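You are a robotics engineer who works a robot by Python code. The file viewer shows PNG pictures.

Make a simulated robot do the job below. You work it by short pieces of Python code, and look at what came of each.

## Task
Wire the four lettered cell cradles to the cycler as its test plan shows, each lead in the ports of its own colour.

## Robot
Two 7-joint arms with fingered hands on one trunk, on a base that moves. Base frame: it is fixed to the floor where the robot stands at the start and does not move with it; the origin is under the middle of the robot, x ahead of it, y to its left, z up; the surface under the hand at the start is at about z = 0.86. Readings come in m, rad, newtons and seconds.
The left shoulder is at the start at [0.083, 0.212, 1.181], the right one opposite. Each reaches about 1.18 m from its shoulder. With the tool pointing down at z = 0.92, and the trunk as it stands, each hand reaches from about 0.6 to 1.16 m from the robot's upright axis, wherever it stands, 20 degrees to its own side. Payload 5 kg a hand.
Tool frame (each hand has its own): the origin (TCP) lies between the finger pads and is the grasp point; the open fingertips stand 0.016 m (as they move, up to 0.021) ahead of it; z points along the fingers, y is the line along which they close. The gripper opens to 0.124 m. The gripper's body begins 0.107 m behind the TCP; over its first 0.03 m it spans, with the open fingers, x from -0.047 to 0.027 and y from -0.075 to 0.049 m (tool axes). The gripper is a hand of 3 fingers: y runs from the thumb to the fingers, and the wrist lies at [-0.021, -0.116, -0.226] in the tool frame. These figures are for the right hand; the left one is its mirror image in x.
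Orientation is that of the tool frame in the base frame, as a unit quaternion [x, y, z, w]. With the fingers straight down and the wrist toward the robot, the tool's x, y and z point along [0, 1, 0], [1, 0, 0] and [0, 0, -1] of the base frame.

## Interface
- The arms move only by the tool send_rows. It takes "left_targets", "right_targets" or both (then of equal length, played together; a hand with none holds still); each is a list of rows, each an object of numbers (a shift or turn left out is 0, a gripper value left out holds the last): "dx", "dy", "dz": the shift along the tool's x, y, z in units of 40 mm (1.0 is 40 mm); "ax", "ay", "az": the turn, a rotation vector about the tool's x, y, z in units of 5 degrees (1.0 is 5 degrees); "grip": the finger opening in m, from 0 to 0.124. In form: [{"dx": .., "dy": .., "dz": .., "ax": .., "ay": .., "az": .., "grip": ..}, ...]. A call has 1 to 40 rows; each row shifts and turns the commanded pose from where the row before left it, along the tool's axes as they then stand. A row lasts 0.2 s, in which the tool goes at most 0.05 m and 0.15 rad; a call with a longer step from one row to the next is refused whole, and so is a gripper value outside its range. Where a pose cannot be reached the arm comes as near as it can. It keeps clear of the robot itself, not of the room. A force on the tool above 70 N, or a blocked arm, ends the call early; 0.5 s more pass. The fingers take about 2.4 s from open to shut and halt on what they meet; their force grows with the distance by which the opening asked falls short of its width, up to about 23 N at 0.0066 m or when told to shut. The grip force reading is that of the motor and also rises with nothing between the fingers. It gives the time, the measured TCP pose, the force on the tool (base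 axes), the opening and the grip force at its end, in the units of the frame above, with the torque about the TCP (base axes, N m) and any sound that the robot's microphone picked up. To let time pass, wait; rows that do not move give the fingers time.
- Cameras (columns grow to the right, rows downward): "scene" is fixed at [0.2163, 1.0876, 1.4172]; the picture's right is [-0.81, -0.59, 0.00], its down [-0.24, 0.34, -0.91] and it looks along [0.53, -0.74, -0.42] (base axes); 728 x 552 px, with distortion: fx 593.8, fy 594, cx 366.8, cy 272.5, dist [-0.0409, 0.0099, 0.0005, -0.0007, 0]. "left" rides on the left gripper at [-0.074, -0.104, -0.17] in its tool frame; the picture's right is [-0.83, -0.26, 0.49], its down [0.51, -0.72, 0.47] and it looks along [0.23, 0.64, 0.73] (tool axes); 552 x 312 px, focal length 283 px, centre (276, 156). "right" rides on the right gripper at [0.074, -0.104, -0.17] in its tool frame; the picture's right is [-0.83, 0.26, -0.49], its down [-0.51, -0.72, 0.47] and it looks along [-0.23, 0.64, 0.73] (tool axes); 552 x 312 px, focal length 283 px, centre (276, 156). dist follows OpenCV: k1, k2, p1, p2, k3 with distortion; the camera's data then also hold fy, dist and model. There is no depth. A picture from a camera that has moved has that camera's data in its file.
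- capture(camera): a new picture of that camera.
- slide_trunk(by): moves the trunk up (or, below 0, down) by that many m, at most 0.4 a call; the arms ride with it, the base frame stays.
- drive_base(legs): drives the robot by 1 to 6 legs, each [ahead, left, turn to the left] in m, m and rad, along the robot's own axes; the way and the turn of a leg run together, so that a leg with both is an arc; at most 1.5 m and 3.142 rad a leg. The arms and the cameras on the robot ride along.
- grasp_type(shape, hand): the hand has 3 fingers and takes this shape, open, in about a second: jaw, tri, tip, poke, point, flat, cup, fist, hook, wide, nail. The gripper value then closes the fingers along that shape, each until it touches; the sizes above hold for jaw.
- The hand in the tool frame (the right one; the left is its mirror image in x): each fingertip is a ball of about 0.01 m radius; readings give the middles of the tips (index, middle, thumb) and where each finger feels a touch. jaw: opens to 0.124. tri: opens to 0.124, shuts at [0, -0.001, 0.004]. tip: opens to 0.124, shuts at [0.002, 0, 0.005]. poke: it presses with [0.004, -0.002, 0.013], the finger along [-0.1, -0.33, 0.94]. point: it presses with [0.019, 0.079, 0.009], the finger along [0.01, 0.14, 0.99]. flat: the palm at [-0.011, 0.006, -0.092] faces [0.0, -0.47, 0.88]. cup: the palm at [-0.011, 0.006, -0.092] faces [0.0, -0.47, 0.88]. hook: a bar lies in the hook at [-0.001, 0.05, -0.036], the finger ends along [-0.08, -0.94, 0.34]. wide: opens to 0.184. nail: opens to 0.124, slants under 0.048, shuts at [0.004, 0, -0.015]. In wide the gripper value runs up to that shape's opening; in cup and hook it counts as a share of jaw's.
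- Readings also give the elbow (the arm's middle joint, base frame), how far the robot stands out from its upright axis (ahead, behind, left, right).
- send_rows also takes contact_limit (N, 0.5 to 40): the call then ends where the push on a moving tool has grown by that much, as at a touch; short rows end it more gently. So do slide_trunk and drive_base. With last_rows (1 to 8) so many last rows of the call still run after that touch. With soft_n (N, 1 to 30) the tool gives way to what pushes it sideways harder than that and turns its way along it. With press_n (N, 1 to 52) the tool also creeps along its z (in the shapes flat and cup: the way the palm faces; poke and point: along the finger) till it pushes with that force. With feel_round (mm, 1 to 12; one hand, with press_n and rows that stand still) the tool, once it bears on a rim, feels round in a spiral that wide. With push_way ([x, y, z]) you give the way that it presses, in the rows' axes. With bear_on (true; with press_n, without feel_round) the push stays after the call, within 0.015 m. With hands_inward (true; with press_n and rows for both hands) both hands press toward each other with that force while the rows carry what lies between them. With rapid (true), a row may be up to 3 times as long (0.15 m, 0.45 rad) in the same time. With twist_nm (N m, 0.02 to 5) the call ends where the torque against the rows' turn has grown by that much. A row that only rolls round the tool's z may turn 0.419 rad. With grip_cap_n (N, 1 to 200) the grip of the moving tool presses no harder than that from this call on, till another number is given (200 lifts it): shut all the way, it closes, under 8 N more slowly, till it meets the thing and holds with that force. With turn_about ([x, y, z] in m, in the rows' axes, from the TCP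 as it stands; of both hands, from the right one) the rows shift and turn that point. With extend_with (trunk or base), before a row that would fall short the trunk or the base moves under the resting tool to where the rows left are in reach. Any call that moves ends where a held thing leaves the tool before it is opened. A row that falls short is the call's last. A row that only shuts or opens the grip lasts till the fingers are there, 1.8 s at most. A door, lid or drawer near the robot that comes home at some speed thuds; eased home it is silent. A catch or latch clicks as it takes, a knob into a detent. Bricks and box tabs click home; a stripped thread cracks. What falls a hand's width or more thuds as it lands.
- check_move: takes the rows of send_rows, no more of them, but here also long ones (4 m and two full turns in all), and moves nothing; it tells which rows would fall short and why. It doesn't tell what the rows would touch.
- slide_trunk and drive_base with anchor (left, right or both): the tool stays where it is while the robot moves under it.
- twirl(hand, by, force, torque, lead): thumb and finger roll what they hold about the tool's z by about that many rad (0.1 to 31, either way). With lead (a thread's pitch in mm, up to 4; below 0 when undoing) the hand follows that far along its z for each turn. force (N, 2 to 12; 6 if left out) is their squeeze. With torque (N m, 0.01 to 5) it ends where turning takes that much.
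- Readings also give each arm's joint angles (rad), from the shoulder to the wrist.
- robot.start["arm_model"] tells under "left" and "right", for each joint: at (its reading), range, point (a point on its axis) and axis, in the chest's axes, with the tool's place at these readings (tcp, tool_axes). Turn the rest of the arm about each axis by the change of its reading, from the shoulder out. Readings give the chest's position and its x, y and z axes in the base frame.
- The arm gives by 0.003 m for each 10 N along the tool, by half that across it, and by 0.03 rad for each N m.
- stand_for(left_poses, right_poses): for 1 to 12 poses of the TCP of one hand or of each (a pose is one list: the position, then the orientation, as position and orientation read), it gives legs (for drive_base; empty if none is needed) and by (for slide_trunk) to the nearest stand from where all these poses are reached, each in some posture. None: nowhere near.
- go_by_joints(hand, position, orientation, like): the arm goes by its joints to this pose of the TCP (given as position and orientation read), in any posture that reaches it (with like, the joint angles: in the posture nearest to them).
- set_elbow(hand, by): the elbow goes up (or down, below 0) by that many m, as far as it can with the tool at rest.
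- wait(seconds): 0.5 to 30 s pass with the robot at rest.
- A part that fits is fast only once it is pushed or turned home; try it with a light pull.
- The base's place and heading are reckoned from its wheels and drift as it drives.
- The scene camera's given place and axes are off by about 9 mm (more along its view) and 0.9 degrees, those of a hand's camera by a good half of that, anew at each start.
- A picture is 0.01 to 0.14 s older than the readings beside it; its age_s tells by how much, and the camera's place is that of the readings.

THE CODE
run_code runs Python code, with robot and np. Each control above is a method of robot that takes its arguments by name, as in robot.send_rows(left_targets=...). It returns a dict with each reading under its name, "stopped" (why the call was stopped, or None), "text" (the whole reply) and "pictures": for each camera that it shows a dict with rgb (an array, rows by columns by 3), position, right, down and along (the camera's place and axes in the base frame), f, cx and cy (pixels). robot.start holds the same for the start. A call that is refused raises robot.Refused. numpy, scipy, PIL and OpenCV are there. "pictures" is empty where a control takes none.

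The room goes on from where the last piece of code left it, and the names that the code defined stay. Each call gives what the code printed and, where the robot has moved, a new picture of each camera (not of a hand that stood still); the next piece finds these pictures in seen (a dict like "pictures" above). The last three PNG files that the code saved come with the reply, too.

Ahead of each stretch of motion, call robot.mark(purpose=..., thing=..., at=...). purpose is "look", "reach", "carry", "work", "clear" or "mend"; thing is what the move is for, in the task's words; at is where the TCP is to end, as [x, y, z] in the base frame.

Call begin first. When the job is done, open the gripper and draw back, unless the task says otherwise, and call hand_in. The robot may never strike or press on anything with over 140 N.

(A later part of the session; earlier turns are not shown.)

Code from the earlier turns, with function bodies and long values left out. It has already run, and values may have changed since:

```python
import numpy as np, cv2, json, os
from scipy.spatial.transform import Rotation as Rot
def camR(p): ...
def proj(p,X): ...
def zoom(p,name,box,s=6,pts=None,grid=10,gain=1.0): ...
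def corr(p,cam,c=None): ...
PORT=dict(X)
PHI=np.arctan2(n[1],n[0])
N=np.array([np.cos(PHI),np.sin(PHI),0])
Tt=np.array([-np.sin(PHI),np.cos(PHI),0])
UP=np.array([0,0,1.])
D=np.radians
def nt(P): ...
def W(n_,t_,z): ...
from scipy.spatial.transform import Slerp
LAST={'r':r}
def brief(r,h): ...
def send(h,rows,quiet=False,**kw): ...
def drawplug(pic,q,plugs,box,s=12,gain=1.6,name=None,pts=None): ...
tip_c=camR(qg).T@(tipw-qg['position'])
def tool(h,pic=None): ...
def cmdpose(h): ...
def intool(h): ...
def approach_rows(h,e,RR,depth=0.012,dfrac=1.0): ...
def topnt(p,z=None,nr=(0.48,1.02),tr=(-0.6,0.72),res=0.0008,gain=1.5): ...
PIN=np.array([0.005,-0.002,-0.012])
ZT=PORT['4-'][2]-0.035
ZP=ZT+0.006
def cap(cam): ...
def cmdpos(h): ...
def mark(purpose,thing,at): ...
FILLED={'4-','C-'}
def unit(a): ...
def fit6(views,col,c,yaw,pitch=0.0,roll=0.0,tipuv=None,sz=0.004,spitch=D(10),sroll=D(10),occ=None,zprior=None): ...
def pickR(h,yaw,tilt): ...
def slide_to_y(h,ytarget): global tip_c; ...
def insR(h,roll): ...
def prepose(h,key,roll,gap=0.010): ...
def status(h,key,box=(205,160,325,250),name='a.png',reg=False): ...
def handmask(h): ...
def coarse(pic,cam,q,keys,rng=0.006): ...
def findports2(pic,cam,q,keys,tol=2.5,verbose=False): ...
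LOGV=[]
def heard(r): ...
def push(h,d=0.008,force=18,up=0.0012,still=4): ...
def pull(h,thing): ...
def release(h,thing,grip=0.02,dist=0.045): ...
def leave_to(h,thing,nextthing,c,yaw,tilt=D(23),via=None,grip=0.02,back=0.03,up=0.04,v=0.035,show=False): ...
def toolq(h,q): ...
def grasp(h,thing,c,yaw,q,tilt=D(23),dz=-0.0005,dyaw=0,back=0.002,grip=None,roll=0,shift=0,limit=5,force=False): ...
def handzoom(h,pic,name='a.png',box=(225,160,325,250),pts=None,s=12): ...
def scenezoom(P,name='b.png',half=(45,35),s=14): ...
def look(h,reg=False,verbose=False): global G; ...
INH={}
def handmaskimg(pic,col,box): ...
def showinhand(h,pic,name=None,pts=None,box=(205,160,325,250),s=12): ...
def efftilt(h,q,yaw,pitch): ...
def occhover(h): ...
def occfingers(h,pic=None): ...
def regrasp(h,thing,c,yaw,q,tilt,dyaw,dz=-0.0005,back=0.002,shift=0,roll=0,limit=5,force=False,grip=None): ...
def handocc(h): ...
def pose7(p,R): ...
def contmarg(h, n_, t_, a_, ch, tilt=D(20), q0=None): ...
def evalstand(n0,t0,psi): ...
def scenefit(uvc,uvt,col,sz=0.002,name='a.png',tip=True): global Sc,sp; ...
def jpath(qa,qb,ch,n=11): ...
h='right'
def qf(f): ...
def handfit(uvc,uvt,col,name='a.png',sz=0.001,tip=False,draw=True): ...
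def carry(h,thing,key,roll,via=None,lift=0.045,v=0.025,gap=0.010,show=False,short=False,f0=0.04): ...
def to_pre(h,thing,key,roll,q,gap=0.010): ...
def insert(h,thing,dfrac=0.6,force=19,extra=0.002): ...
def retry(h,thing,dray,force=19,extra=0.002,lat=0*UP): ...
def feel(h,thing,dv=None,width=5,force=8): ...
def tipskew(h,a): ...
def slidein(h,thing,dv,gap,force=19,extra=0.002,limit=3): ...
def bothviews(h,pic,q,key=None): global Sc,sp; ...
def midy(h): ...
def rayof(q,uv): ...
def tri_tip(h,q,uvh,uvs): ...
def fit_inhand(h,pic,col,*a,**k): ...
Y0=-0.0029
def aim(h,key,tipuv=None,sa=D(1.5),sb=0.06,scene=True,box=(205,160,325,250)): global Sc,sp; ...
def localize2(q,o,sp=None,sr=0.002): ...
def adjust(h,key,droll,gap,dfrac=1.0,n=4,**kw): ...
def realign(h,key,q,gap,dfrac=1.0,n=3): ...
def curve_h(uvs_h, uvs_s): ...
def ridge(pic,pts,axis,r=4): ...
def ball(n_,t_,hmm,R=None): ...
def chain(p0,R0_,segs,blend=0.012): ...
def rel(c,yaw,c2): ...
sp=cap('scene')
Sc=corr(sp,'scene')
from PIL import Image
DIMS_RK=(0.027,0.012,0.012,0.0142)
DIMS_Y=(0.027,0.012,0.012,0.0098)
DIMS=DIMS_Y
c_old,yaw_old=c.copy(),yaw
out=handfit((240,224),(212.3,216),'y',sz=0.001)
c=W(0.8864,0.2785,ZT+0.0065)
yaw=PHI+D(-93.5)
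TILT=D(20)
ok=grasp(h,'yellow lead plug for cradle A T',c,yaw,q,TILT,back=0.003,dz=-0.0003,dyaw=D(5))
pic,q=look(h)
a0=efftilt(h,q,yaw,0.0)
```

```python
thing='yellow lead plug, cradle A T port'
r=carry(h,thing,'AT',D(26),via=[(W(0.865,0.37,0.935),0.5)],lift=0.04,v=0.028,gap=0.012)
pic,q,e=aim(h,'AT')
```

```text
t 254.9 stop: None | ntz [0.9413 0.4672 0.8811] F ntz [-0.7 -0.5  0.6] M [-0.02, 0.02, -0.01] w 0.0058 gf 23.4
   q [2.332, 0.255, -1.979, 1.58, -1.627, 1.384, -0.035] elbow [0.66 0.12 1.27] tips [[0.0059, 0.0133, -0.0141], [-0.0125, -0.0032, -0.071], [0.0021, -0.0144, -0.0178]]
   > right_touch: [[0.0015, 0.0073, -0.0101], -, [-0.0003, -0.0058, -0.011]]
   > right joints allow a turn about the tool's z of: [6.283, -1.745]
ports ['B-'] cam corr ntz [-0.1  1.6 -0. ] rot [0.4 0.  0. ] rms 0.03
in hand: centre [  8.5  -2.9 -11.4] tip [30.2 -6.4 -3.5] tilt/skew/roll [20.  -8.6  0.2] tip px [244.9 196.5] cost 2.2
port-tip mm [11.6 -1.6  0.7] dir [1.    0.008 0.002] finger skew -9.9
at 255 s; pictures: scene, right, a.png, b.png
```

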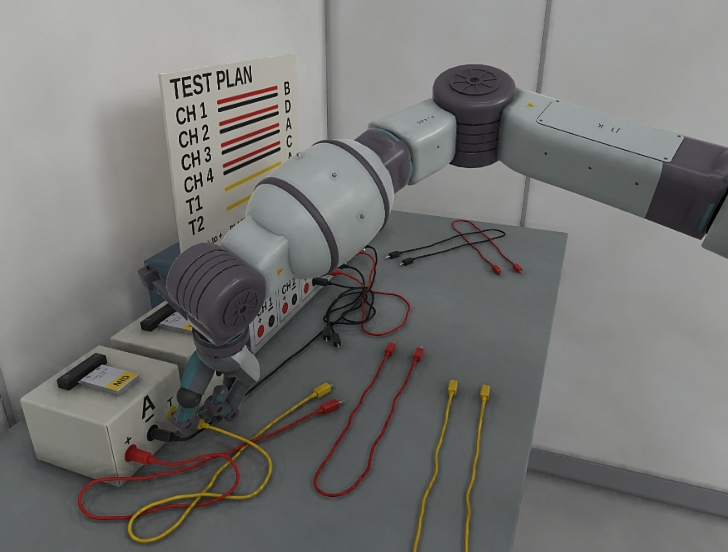

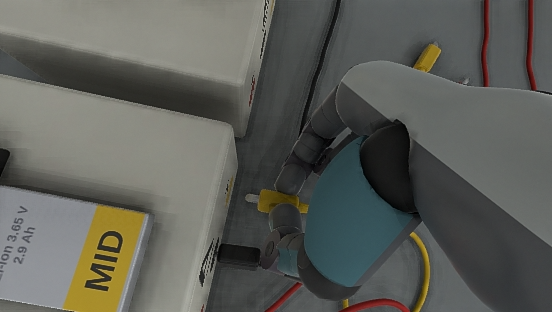

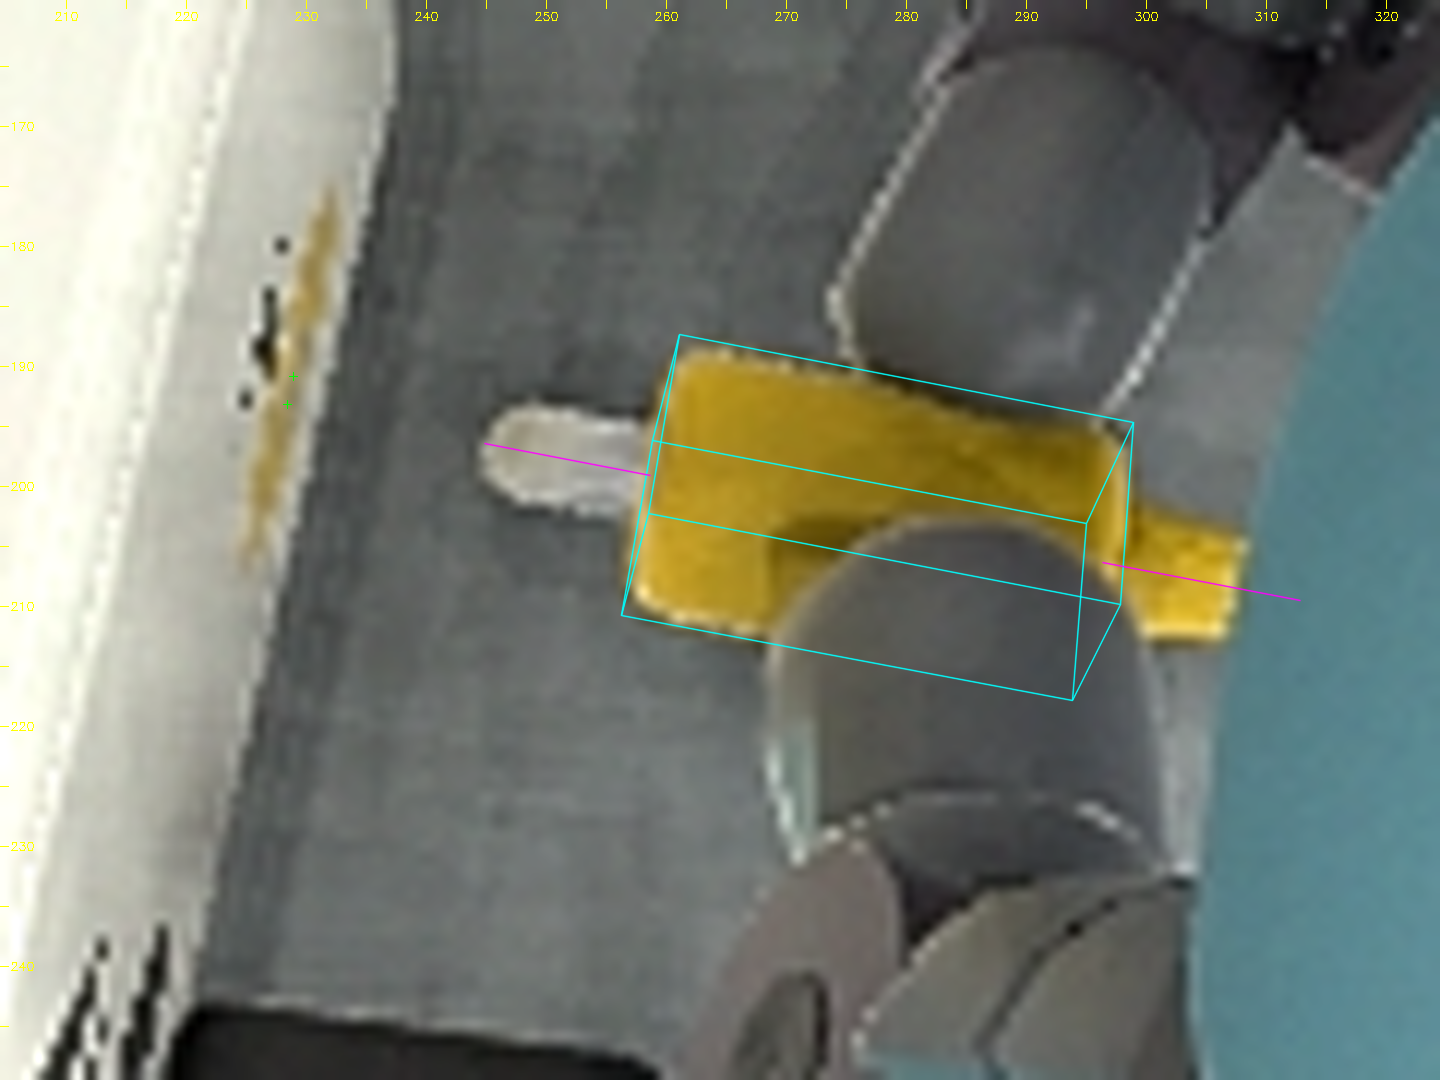

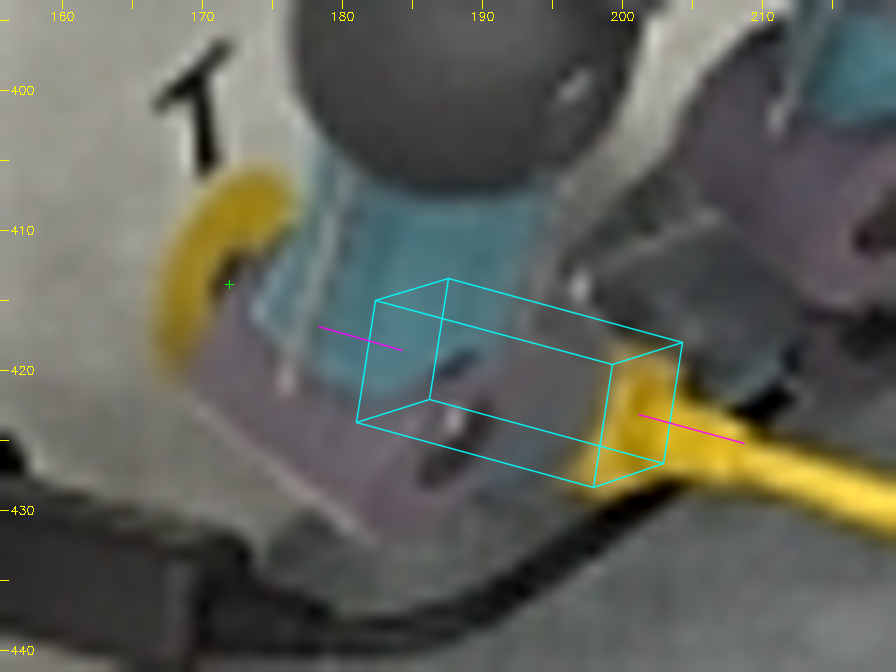

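```python
pp,RR=toolq(h,q); I=INH[h]; cc=pp+RR@I['x'][:3]; Rp=RR@I['R']
acc=np.mean([cap('scene')['rgb'].astype(float) for i in range(3)],0)
sp2=dict(sp); sp2['rgb']=acc.astype(np.uint8)
drawplug(sp2,Sc,[(cc,Rp)],(186,410,222,436),36,gain=1.4,name='a.png')
zoom(sp2,'b.png',(186,410,222,436),36,gain=1.4,grid=2)
print(proj(Sc,np.array([cc,cc+0.001*UP,cc+0.001*Tt,cc+0.001*N])))
```

```text
[[192.6246 420.7972]
 [192.5381 420.2059]
 [192.1867 421.2369]
 [192.0052 420.6244]]
at 255 s; pictures: a.png, b.png
```

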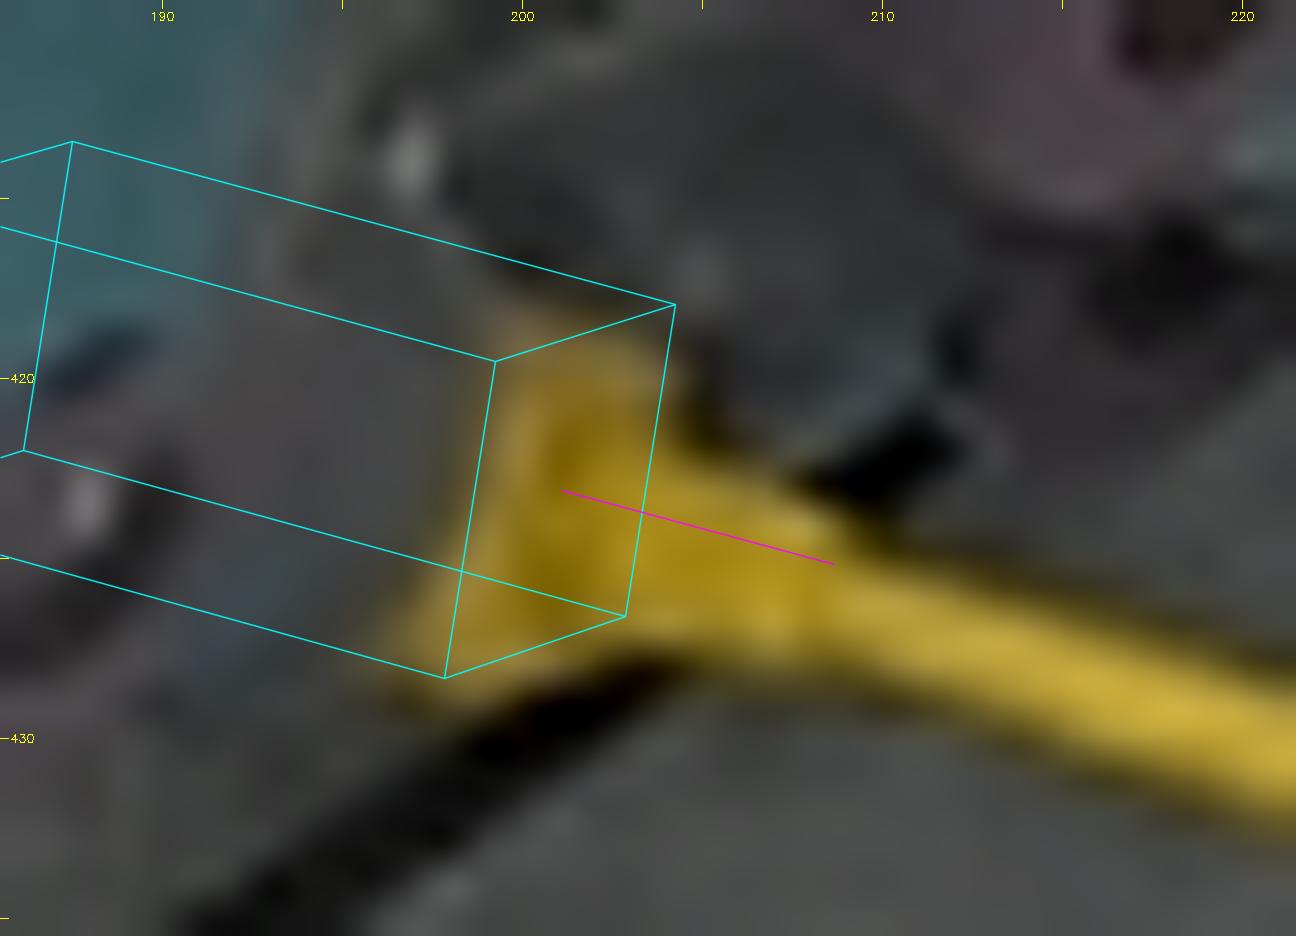

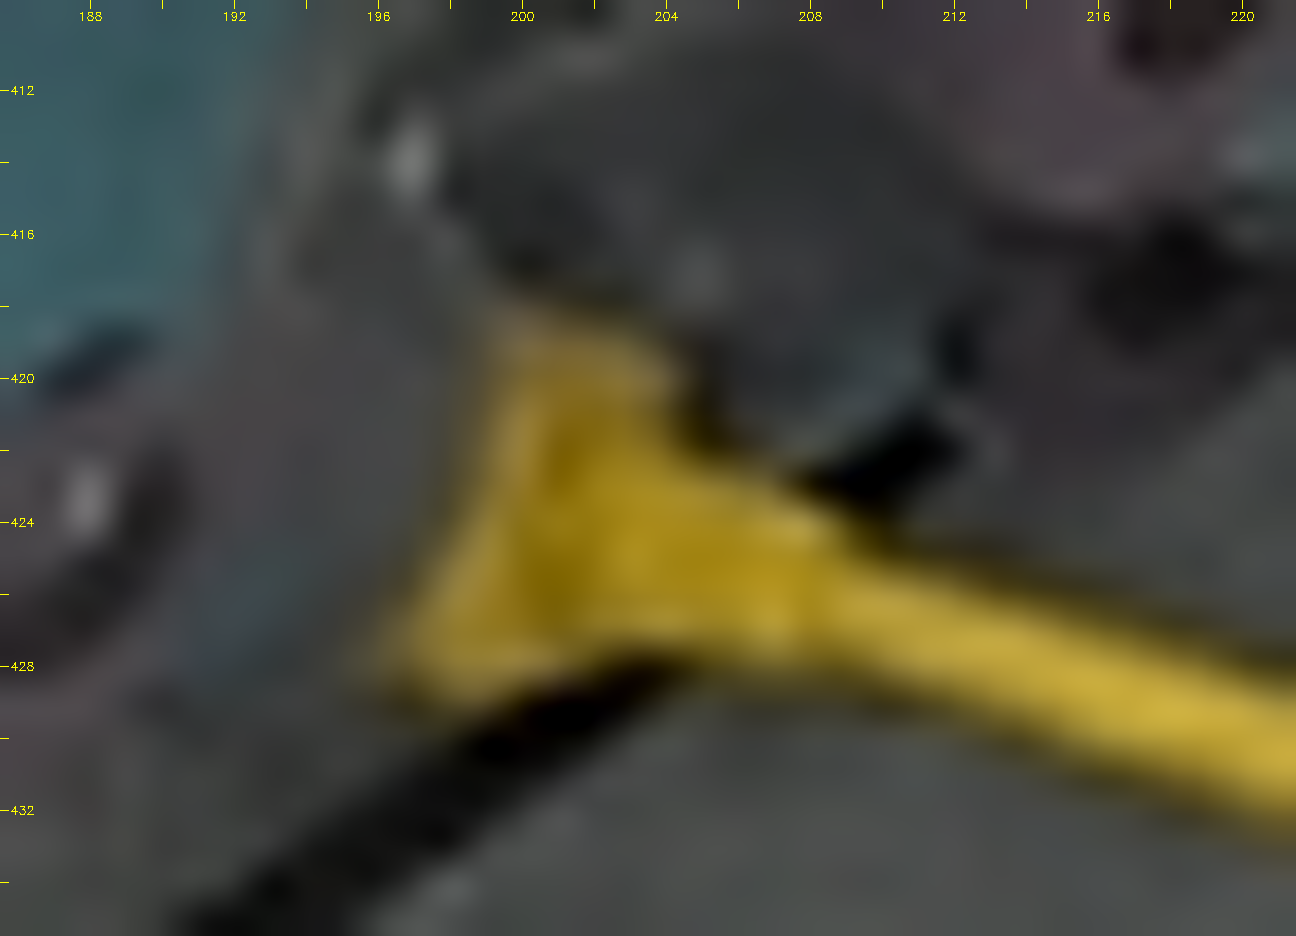

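```python
def insert(h,thing,dfrac=0.6,force=19,extra=0.002,dv=np.zeros(3),limit=4):
    key,e,(pp,RR)=LAST['aim']; tip_t,_=intool(h); L=DIMS[3]; e=e+dv
    rows,R1=approach_rows(h,e,RR,0.009 if L>0.012 else 0.007,dfrac)
    ca=cmdpos(h); pa,Ra=tool(h); t0=pa+Ra@tip_t
    mark('work',thing,pp+e+L*N)
    r=send(h,rows+[{}],contact_limit=limit,quiet=True)
    pic,q2=look(h); vis=len(LOGV[-1][2])>0
    pb,Rb=tool(h); off=nt(pb+Rb@tip_t-t0-e)*1000; offc=nt(cmdpos(h)-ca+(R1-RR)@tip_t-e)*1000; offv=nt(q2['position']+camR(q2)@tip_c-PORT[key])*1000
    print('slide in:',r['stopped'] and 'stopped','tip past port mm: reading',off.round(1),'cmd',offc.round(1),'seen',offv.round(1) if vis else None,'F',nt(r[h+'_force']).round(1),heard(r))
    dep=offv[0] if vis else (off[0]+offc[0])/2
    handzoom(h,pic,'b.png',box=(205,160,325,250),s=8)
    if dep<3:
        print('not in'); return False
    r=push(h,d=max(L-0.0007-dep/1000,0.002)+extra,force=force,up=0.0006,still=3)
    if not heard(r): return False
    r=pull(h,thing); FILLED.add(key); return True
ok=insert(h,thing,dv=0.001*UP); print(ok)
pic,q,tw=status(h,'AT')
```

```text
ports [] cam corr ntz [0. 0. 0.] rot [0. 0. 0.] rms None
slide in: stopped tip past port mm: reading [ 2.9  1.6 -0.2] cmd [3.4 1.2 0.3] seen None F [ 0.8  0.5 -0.3] []
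push: F [-14.8  -0.8   0.3] last [-16.5  -0.5   0.8] moved mm [ 9.1 -0.9  2.1] w 0.0059 gf 23.4 None ['heard: snap'] touch [[0.0021, 0.0071, -0.0097], None, [0.0009, -0.0056, -0.0116]]
pull: F [7.1 1.9 1. ] last [5.7 2.7 1.8] moved mm [-1.7  0.6 -0. ] w 0.0051 None []
True
ports [] cam corr ntz [0. 0. 0.] rot [0. 0. 0.] rms None
tip-port mm [10.4 -0.5  2.9] dir [1.    0.007 0.002]
at 260 s; pictures: scene, right, b.png, a.png
```

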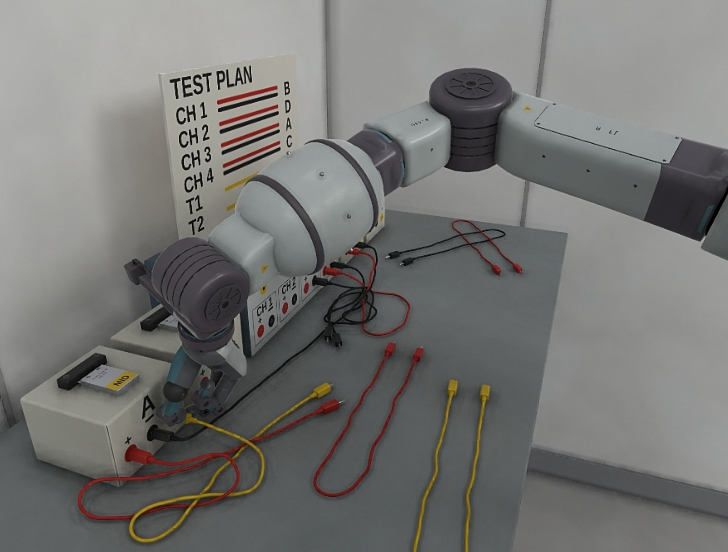

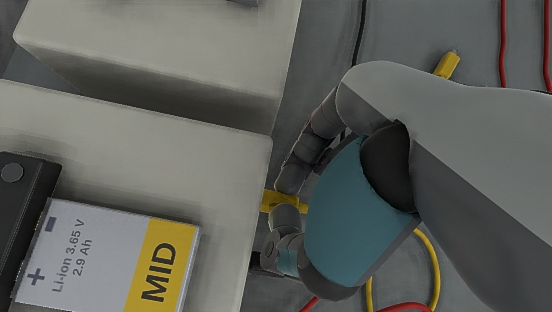

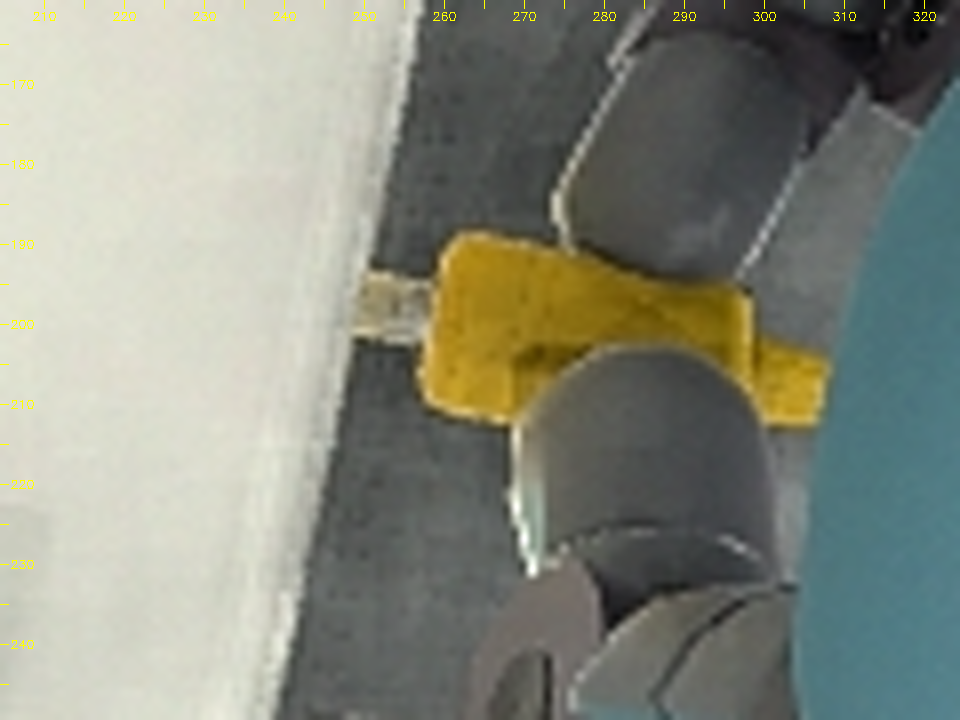

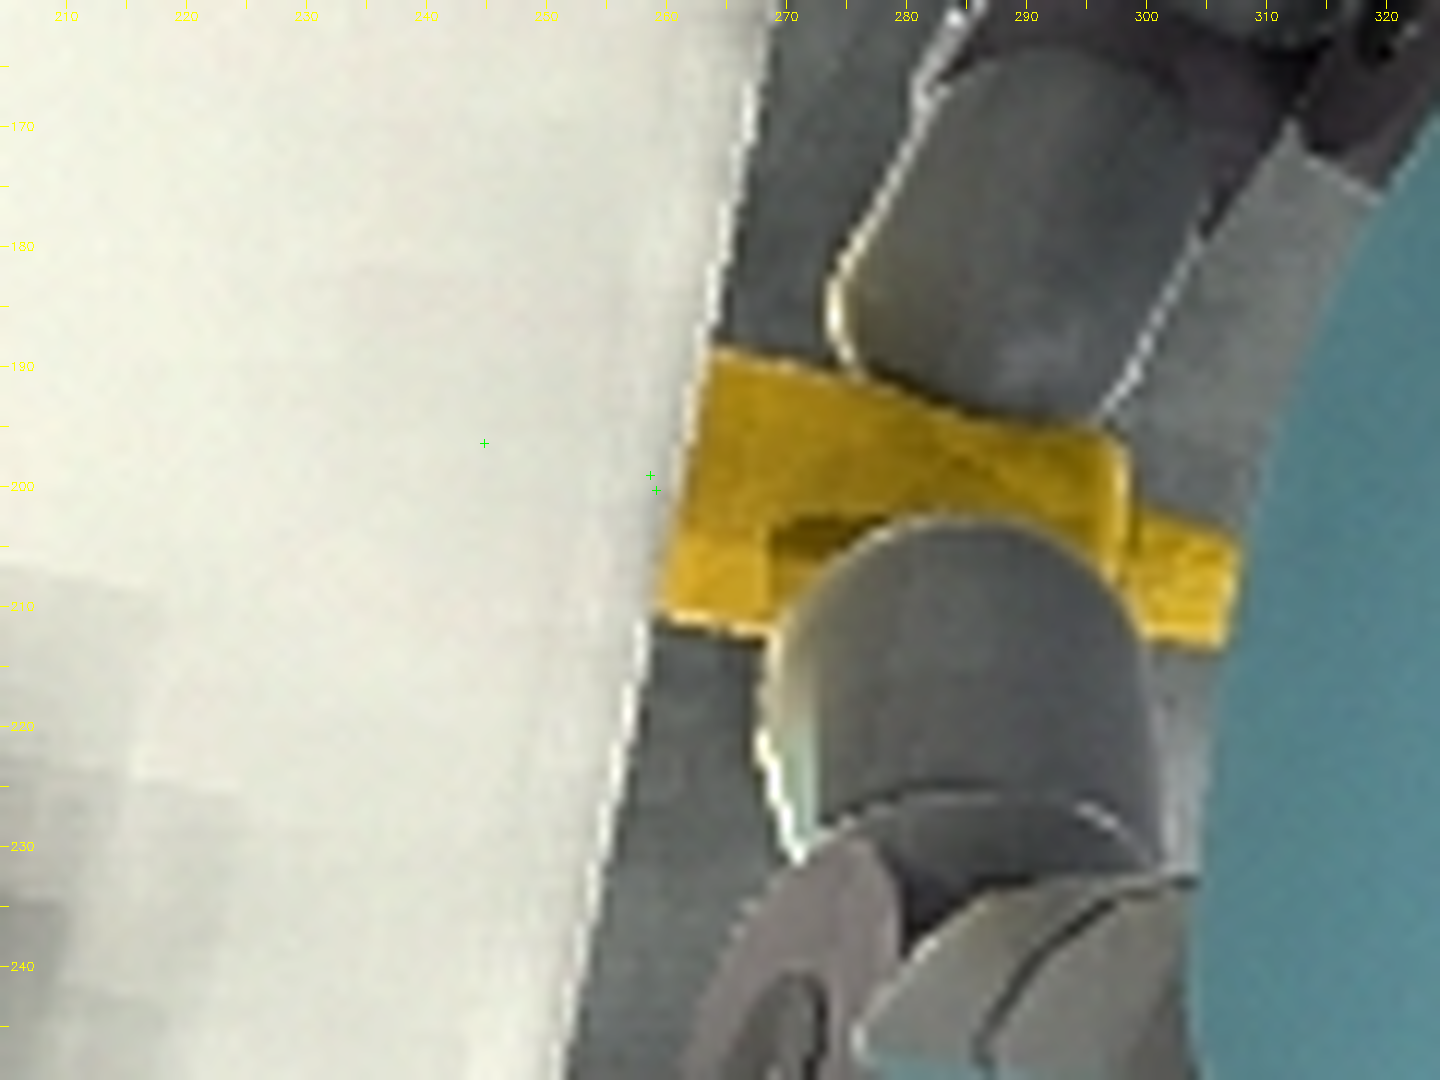

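```python
sp=cap('scene'); Sc=corr(sp,'scene')
DIMS=DIMS_RK
oR=scenefit((329,405),(344,402),'r',name='a.png')
DIMS=DIMS_Y
oY=scenefit((323,389.5),(333.5,384.5),'y',name='b.png')
DIMS=DIMS_RK
print(rel(oR[0],oR[1],oY[0]))
Image.fromarray(topnt(Sc,nr=(0.55,1.02),tr=(-0.15,0.72),res=0.0006)).save('c.png')
```

```text
plug ntz [0.7994 0.3377 0.8693] h mm 8.1 yaw/pitch/roll [-120.3   -4.1    3.8] tip h 6.1 cost 3.3
plug ntz [0.8267 0.3056 0.8694] h mm 8.1 yaw/pitch/roll [-118.1    4.     0.8] tip h 10.0 cost 3.0
along 14 left 40
at 260 s; pictures: a.png, b.png, c.png
```

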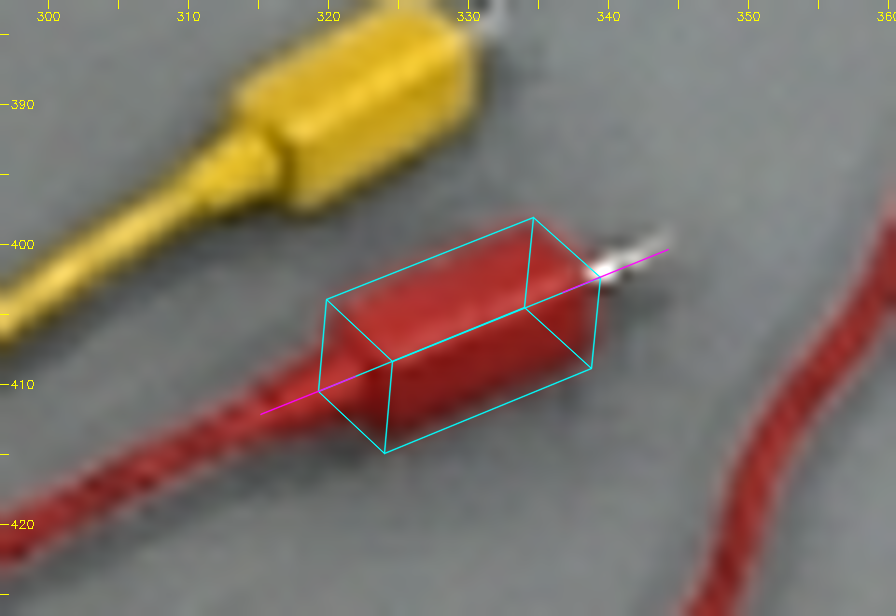

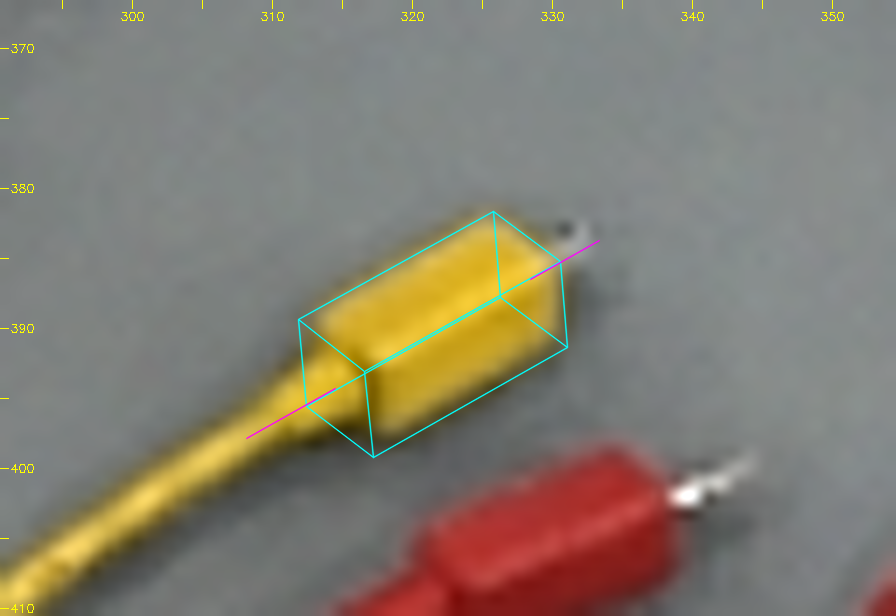

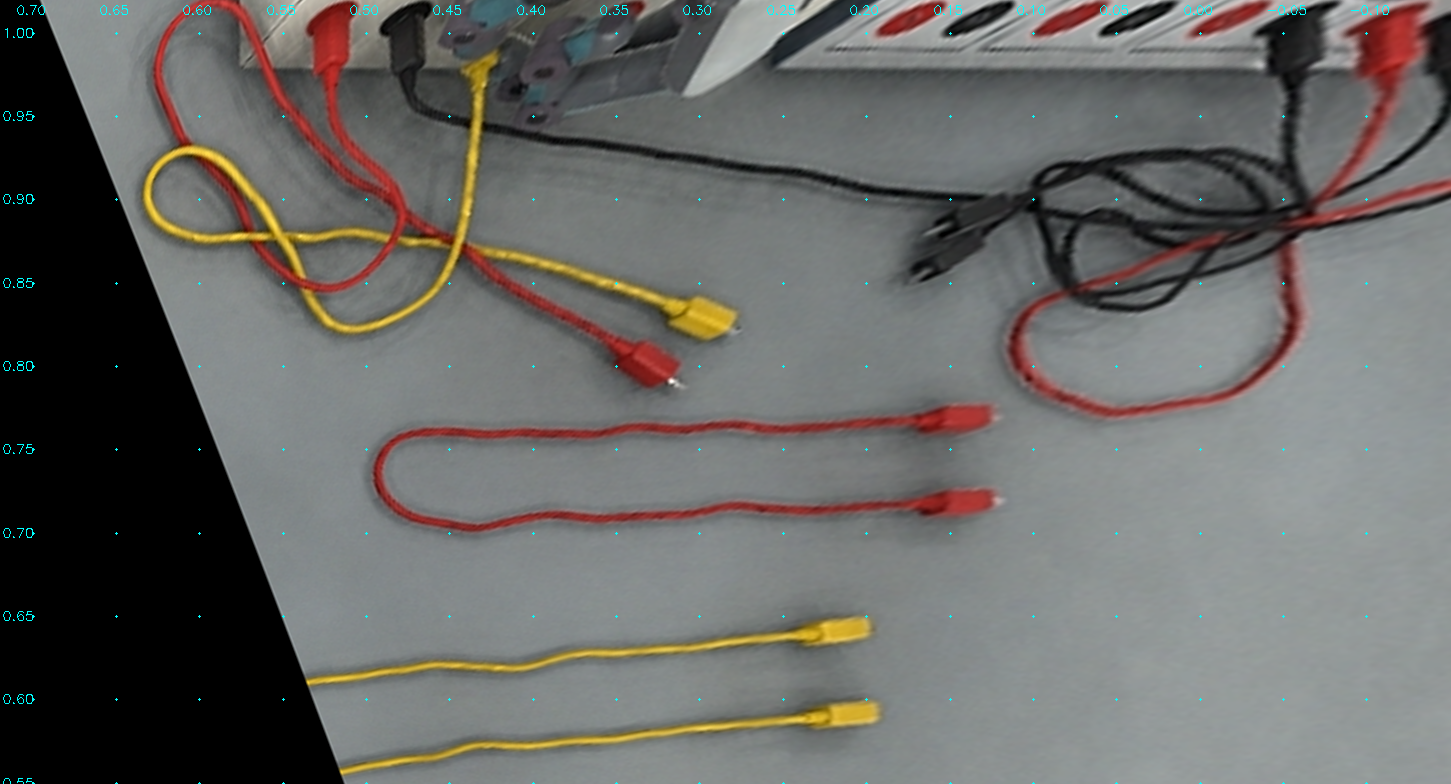

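```python
acc=np.mean([cap('scene')['rgb'].astype(float) for i in range(4)],0)
sp2=dict(sp); sp2['rgb']=acc.astype(np.uint8)
zoom(sp2,'a.png',(70,400,290,550),7,gain=1.6)
```

```text
at 260 s; pictures: a.png
```

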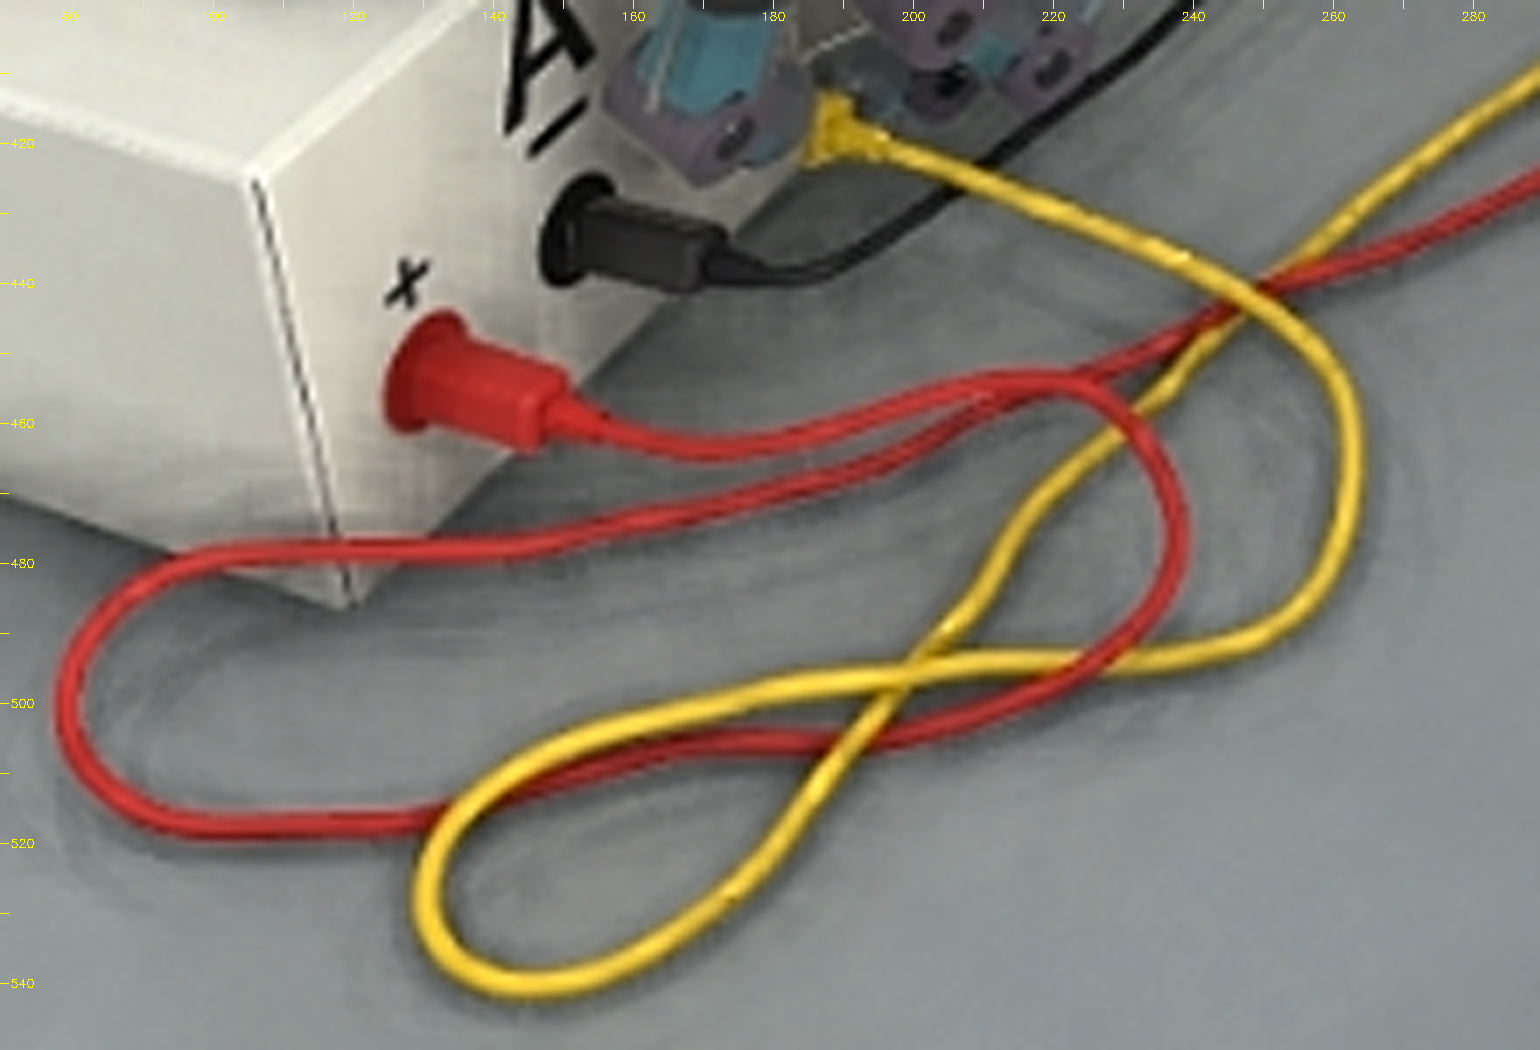

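```python
DIMS=DIMS_RK
c=W(0.7985,0.3355,ZP); yaw=PHI+D(-121)
TILT=D(21)
r=leave_to(h,thing,'red lead from cradle A, free plug',c,yaw+D(18),TILT,via=[(W(0.85,0.40,0.94),Slerp([0,1],Rot.from_matrix([cmdpose(h)[1],pickR(h,yaw+D(18),TILT)]))(0.5).as_matrix())],back=0.028,up=0.035)
pic,q=look(h)
uv=proj(q,np.array([c,c+0.0277*unit(yaw)])); print(uv)
zoom(pic,'a.png',(170,150,330,290),8,gain=1.7,pts=uv)
```

```text
t 264.9 stop: None | ntz [0.8032 0.3633 0.889 ] F ntz [-0.6  0.7 -0.6] M [-0.04, -0.02, -0.02] w 0.0216 gf 0.0
   q [2.272, 0.279, -2.033, 1.353, -0.806, 1.738, 1.325] elbow [0.66 0.11 1.24] tips [[0.0045, 0.021, -0.0152], [-0.0127, -0.0039, -0.056], [0.0032, -0.0205, -0.017]]
   > right joints allow a turn about the tool's z of: [1.745, -4.363]
ports [] cam corr ntz [0. 0. 0.] rot [0. 0. 0.] rms None
[[243.2021 218.8618]
 [213.7389 202.8873]]
at 265 s; pictures: scene, right, a.png
```

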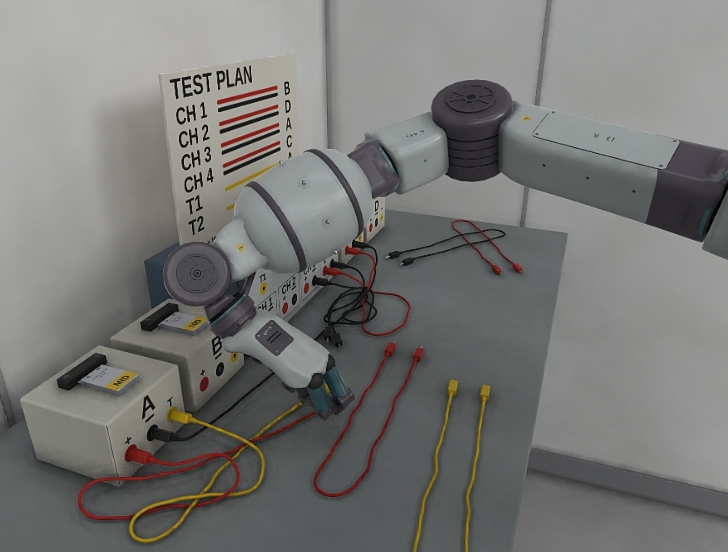

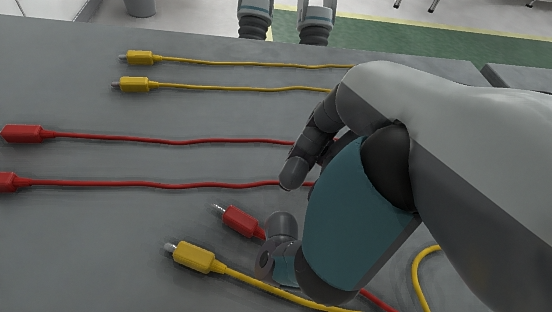

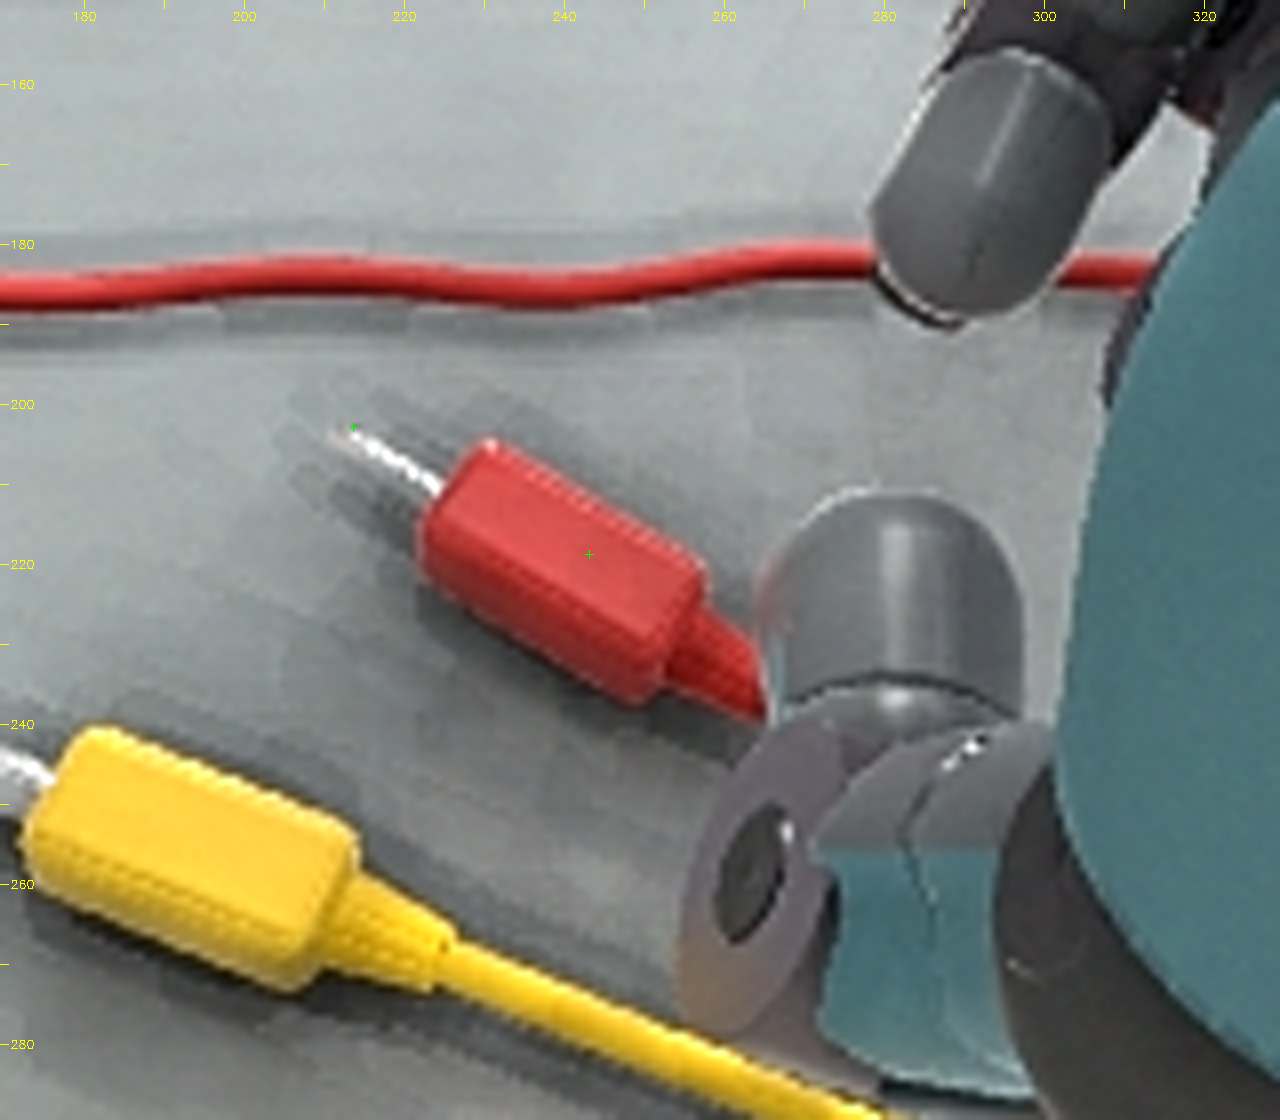

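```python
oR=handfit((240,221),(210.5,203),'r',sz=0.0007,name='a.png')
DIMS=DIMS_Y; oY=handfit((193,256),(163,243),'y',sz=0.0007,name='b.png'); DIMS=DIMS_RK
print(rel(oR[0],oR[1]+D(18),oY[0]))
```

```text
plug ntz [0.8009 0.3328 0.8683] h mm 7.0 yaw/pitch/roll [-125.5   -4.2    1.7] tip h 5.0 cost 3.0
plug ntz [0.8285 0.3007 0.8696] h mm 8.3 yaw/pitch/roll [-114.4   -3.3    3.7] tip h 6.7 cost 15.8
along 22 left 36
at 265 s; pictures: a.png, b.png
```

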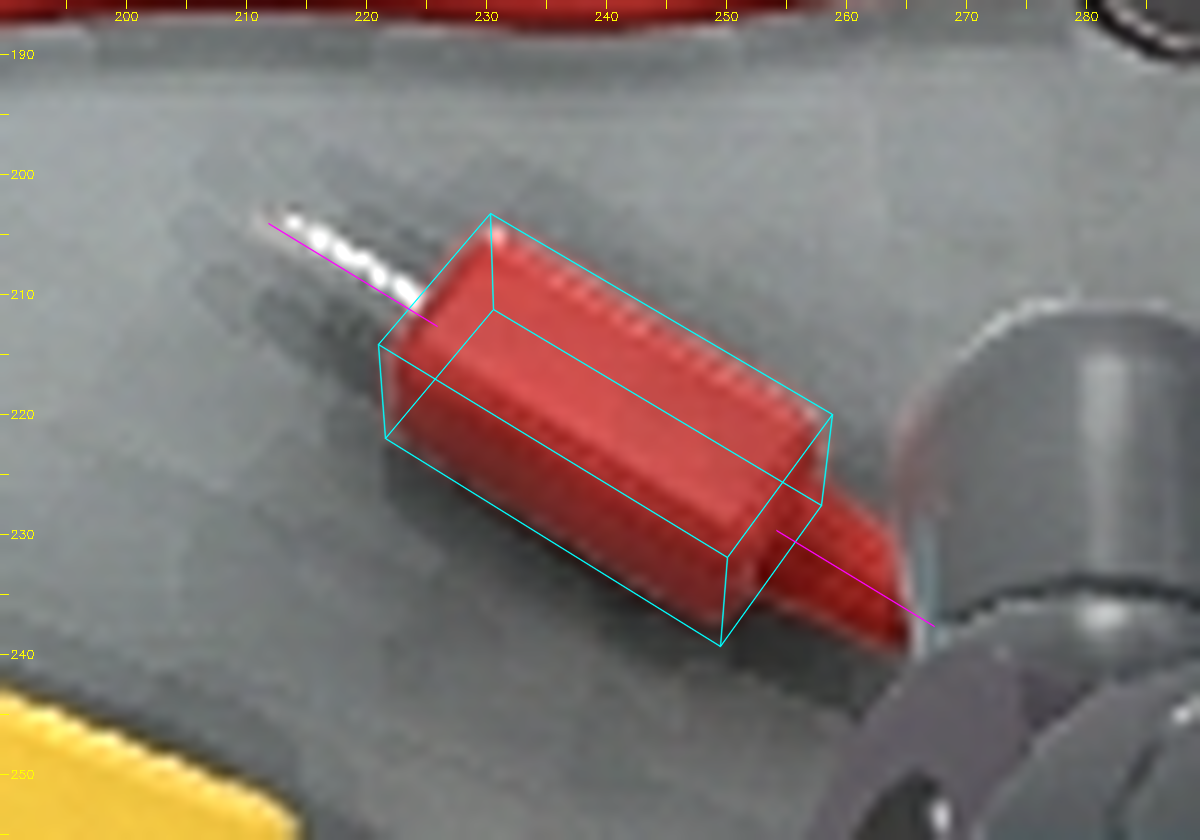

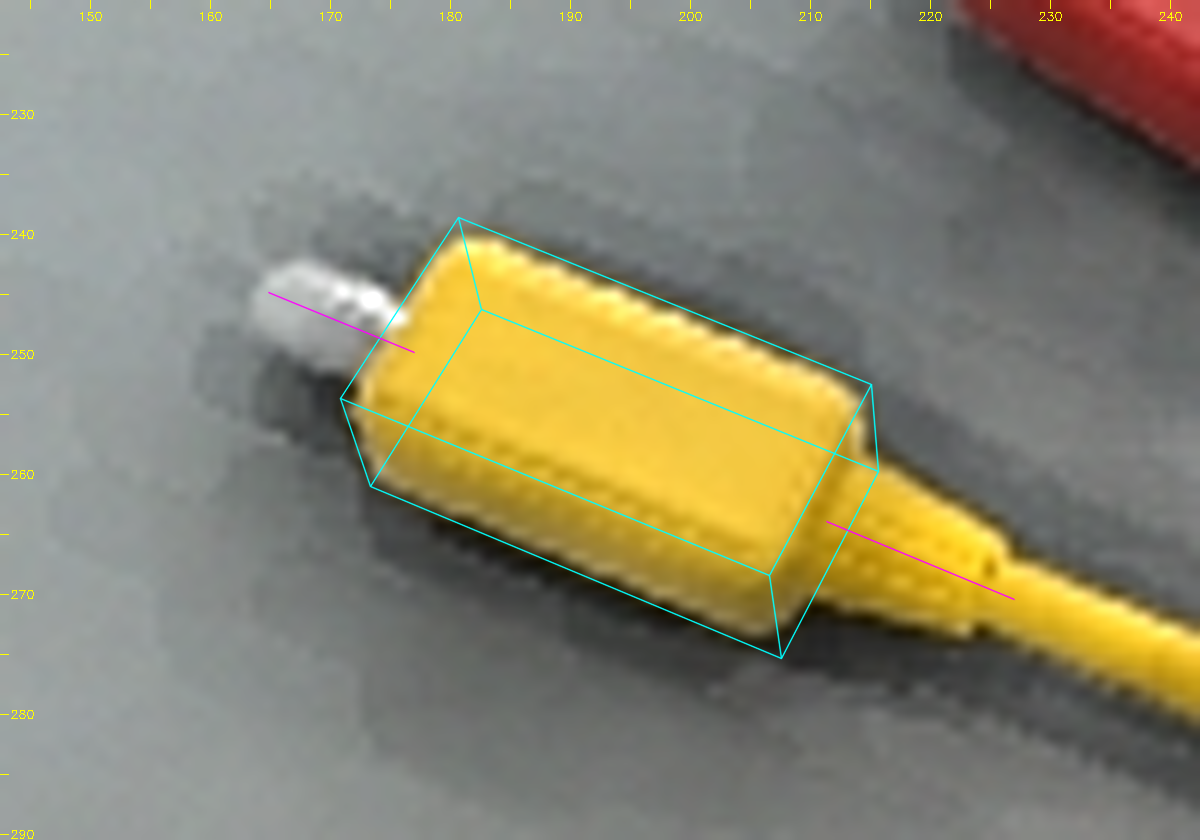

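```python
c=oR[0].copy(); c[2]=ZT+0.0066; yaw=PHI+D(-124)
thing='red lead from cradle A, plug for CH3 +'
ok=grasp(h,thing,c,yaw,q,TILT,back=0.0035,dz=-0.0008,dyaw=D(19),shift=0.001,roll=D(2))
pic,q=look(h)
if ok:
    a0=efftilt(h,q,yaw+D(19),D(-2)); print('eff tilt',np.degrees(a0),'skew',np.degrees(tipskew(h,a0)))
    fit_inhand(h,pic,'r',a0,sa=D(1.5),b0=tipskew(h,a0),sb=0.08)
    showinhand(h,pic,'a.png')
else:
    zoom(pic,'a.png',(180,140,360,280),8,gain=1.7)
```

```text
descent: None err mm [0.9 1.1 1. ] F [0.8 0.4 2.8] touch [[-0.0023, 0.0245, -0.0068], None, [-0.0016, -0.0127, -0.0071]] elbow [0.65 0.09 1.23]
closed: w 0.0115 gf 12.8 F [-0.3  0.2  2.6] touch [[0.0011, 0.0129, -0.0088], None, [0.002, -0.0095, -0.0173]] tips [[0.0057, 0.0126, -0.0147], [-0.0127, -0.0039, -0.056], [0.0029, -0.0186, -0.017]]
ports [] cam corr ntz [0. 0. 0.] rot [0. 0. 0.] rms None
eff tilt 22.974855105136108 skew -6.356479533327076
in hand: centre [ 10.   -2.9 -13. ] tip [35.6 -3.3 -2.3] tilt/skew/roll [22.7 -0.8  0. ] tip px [239.  189.9] cost 3.6
at 269 s; pictures: scene, right, a.png
```

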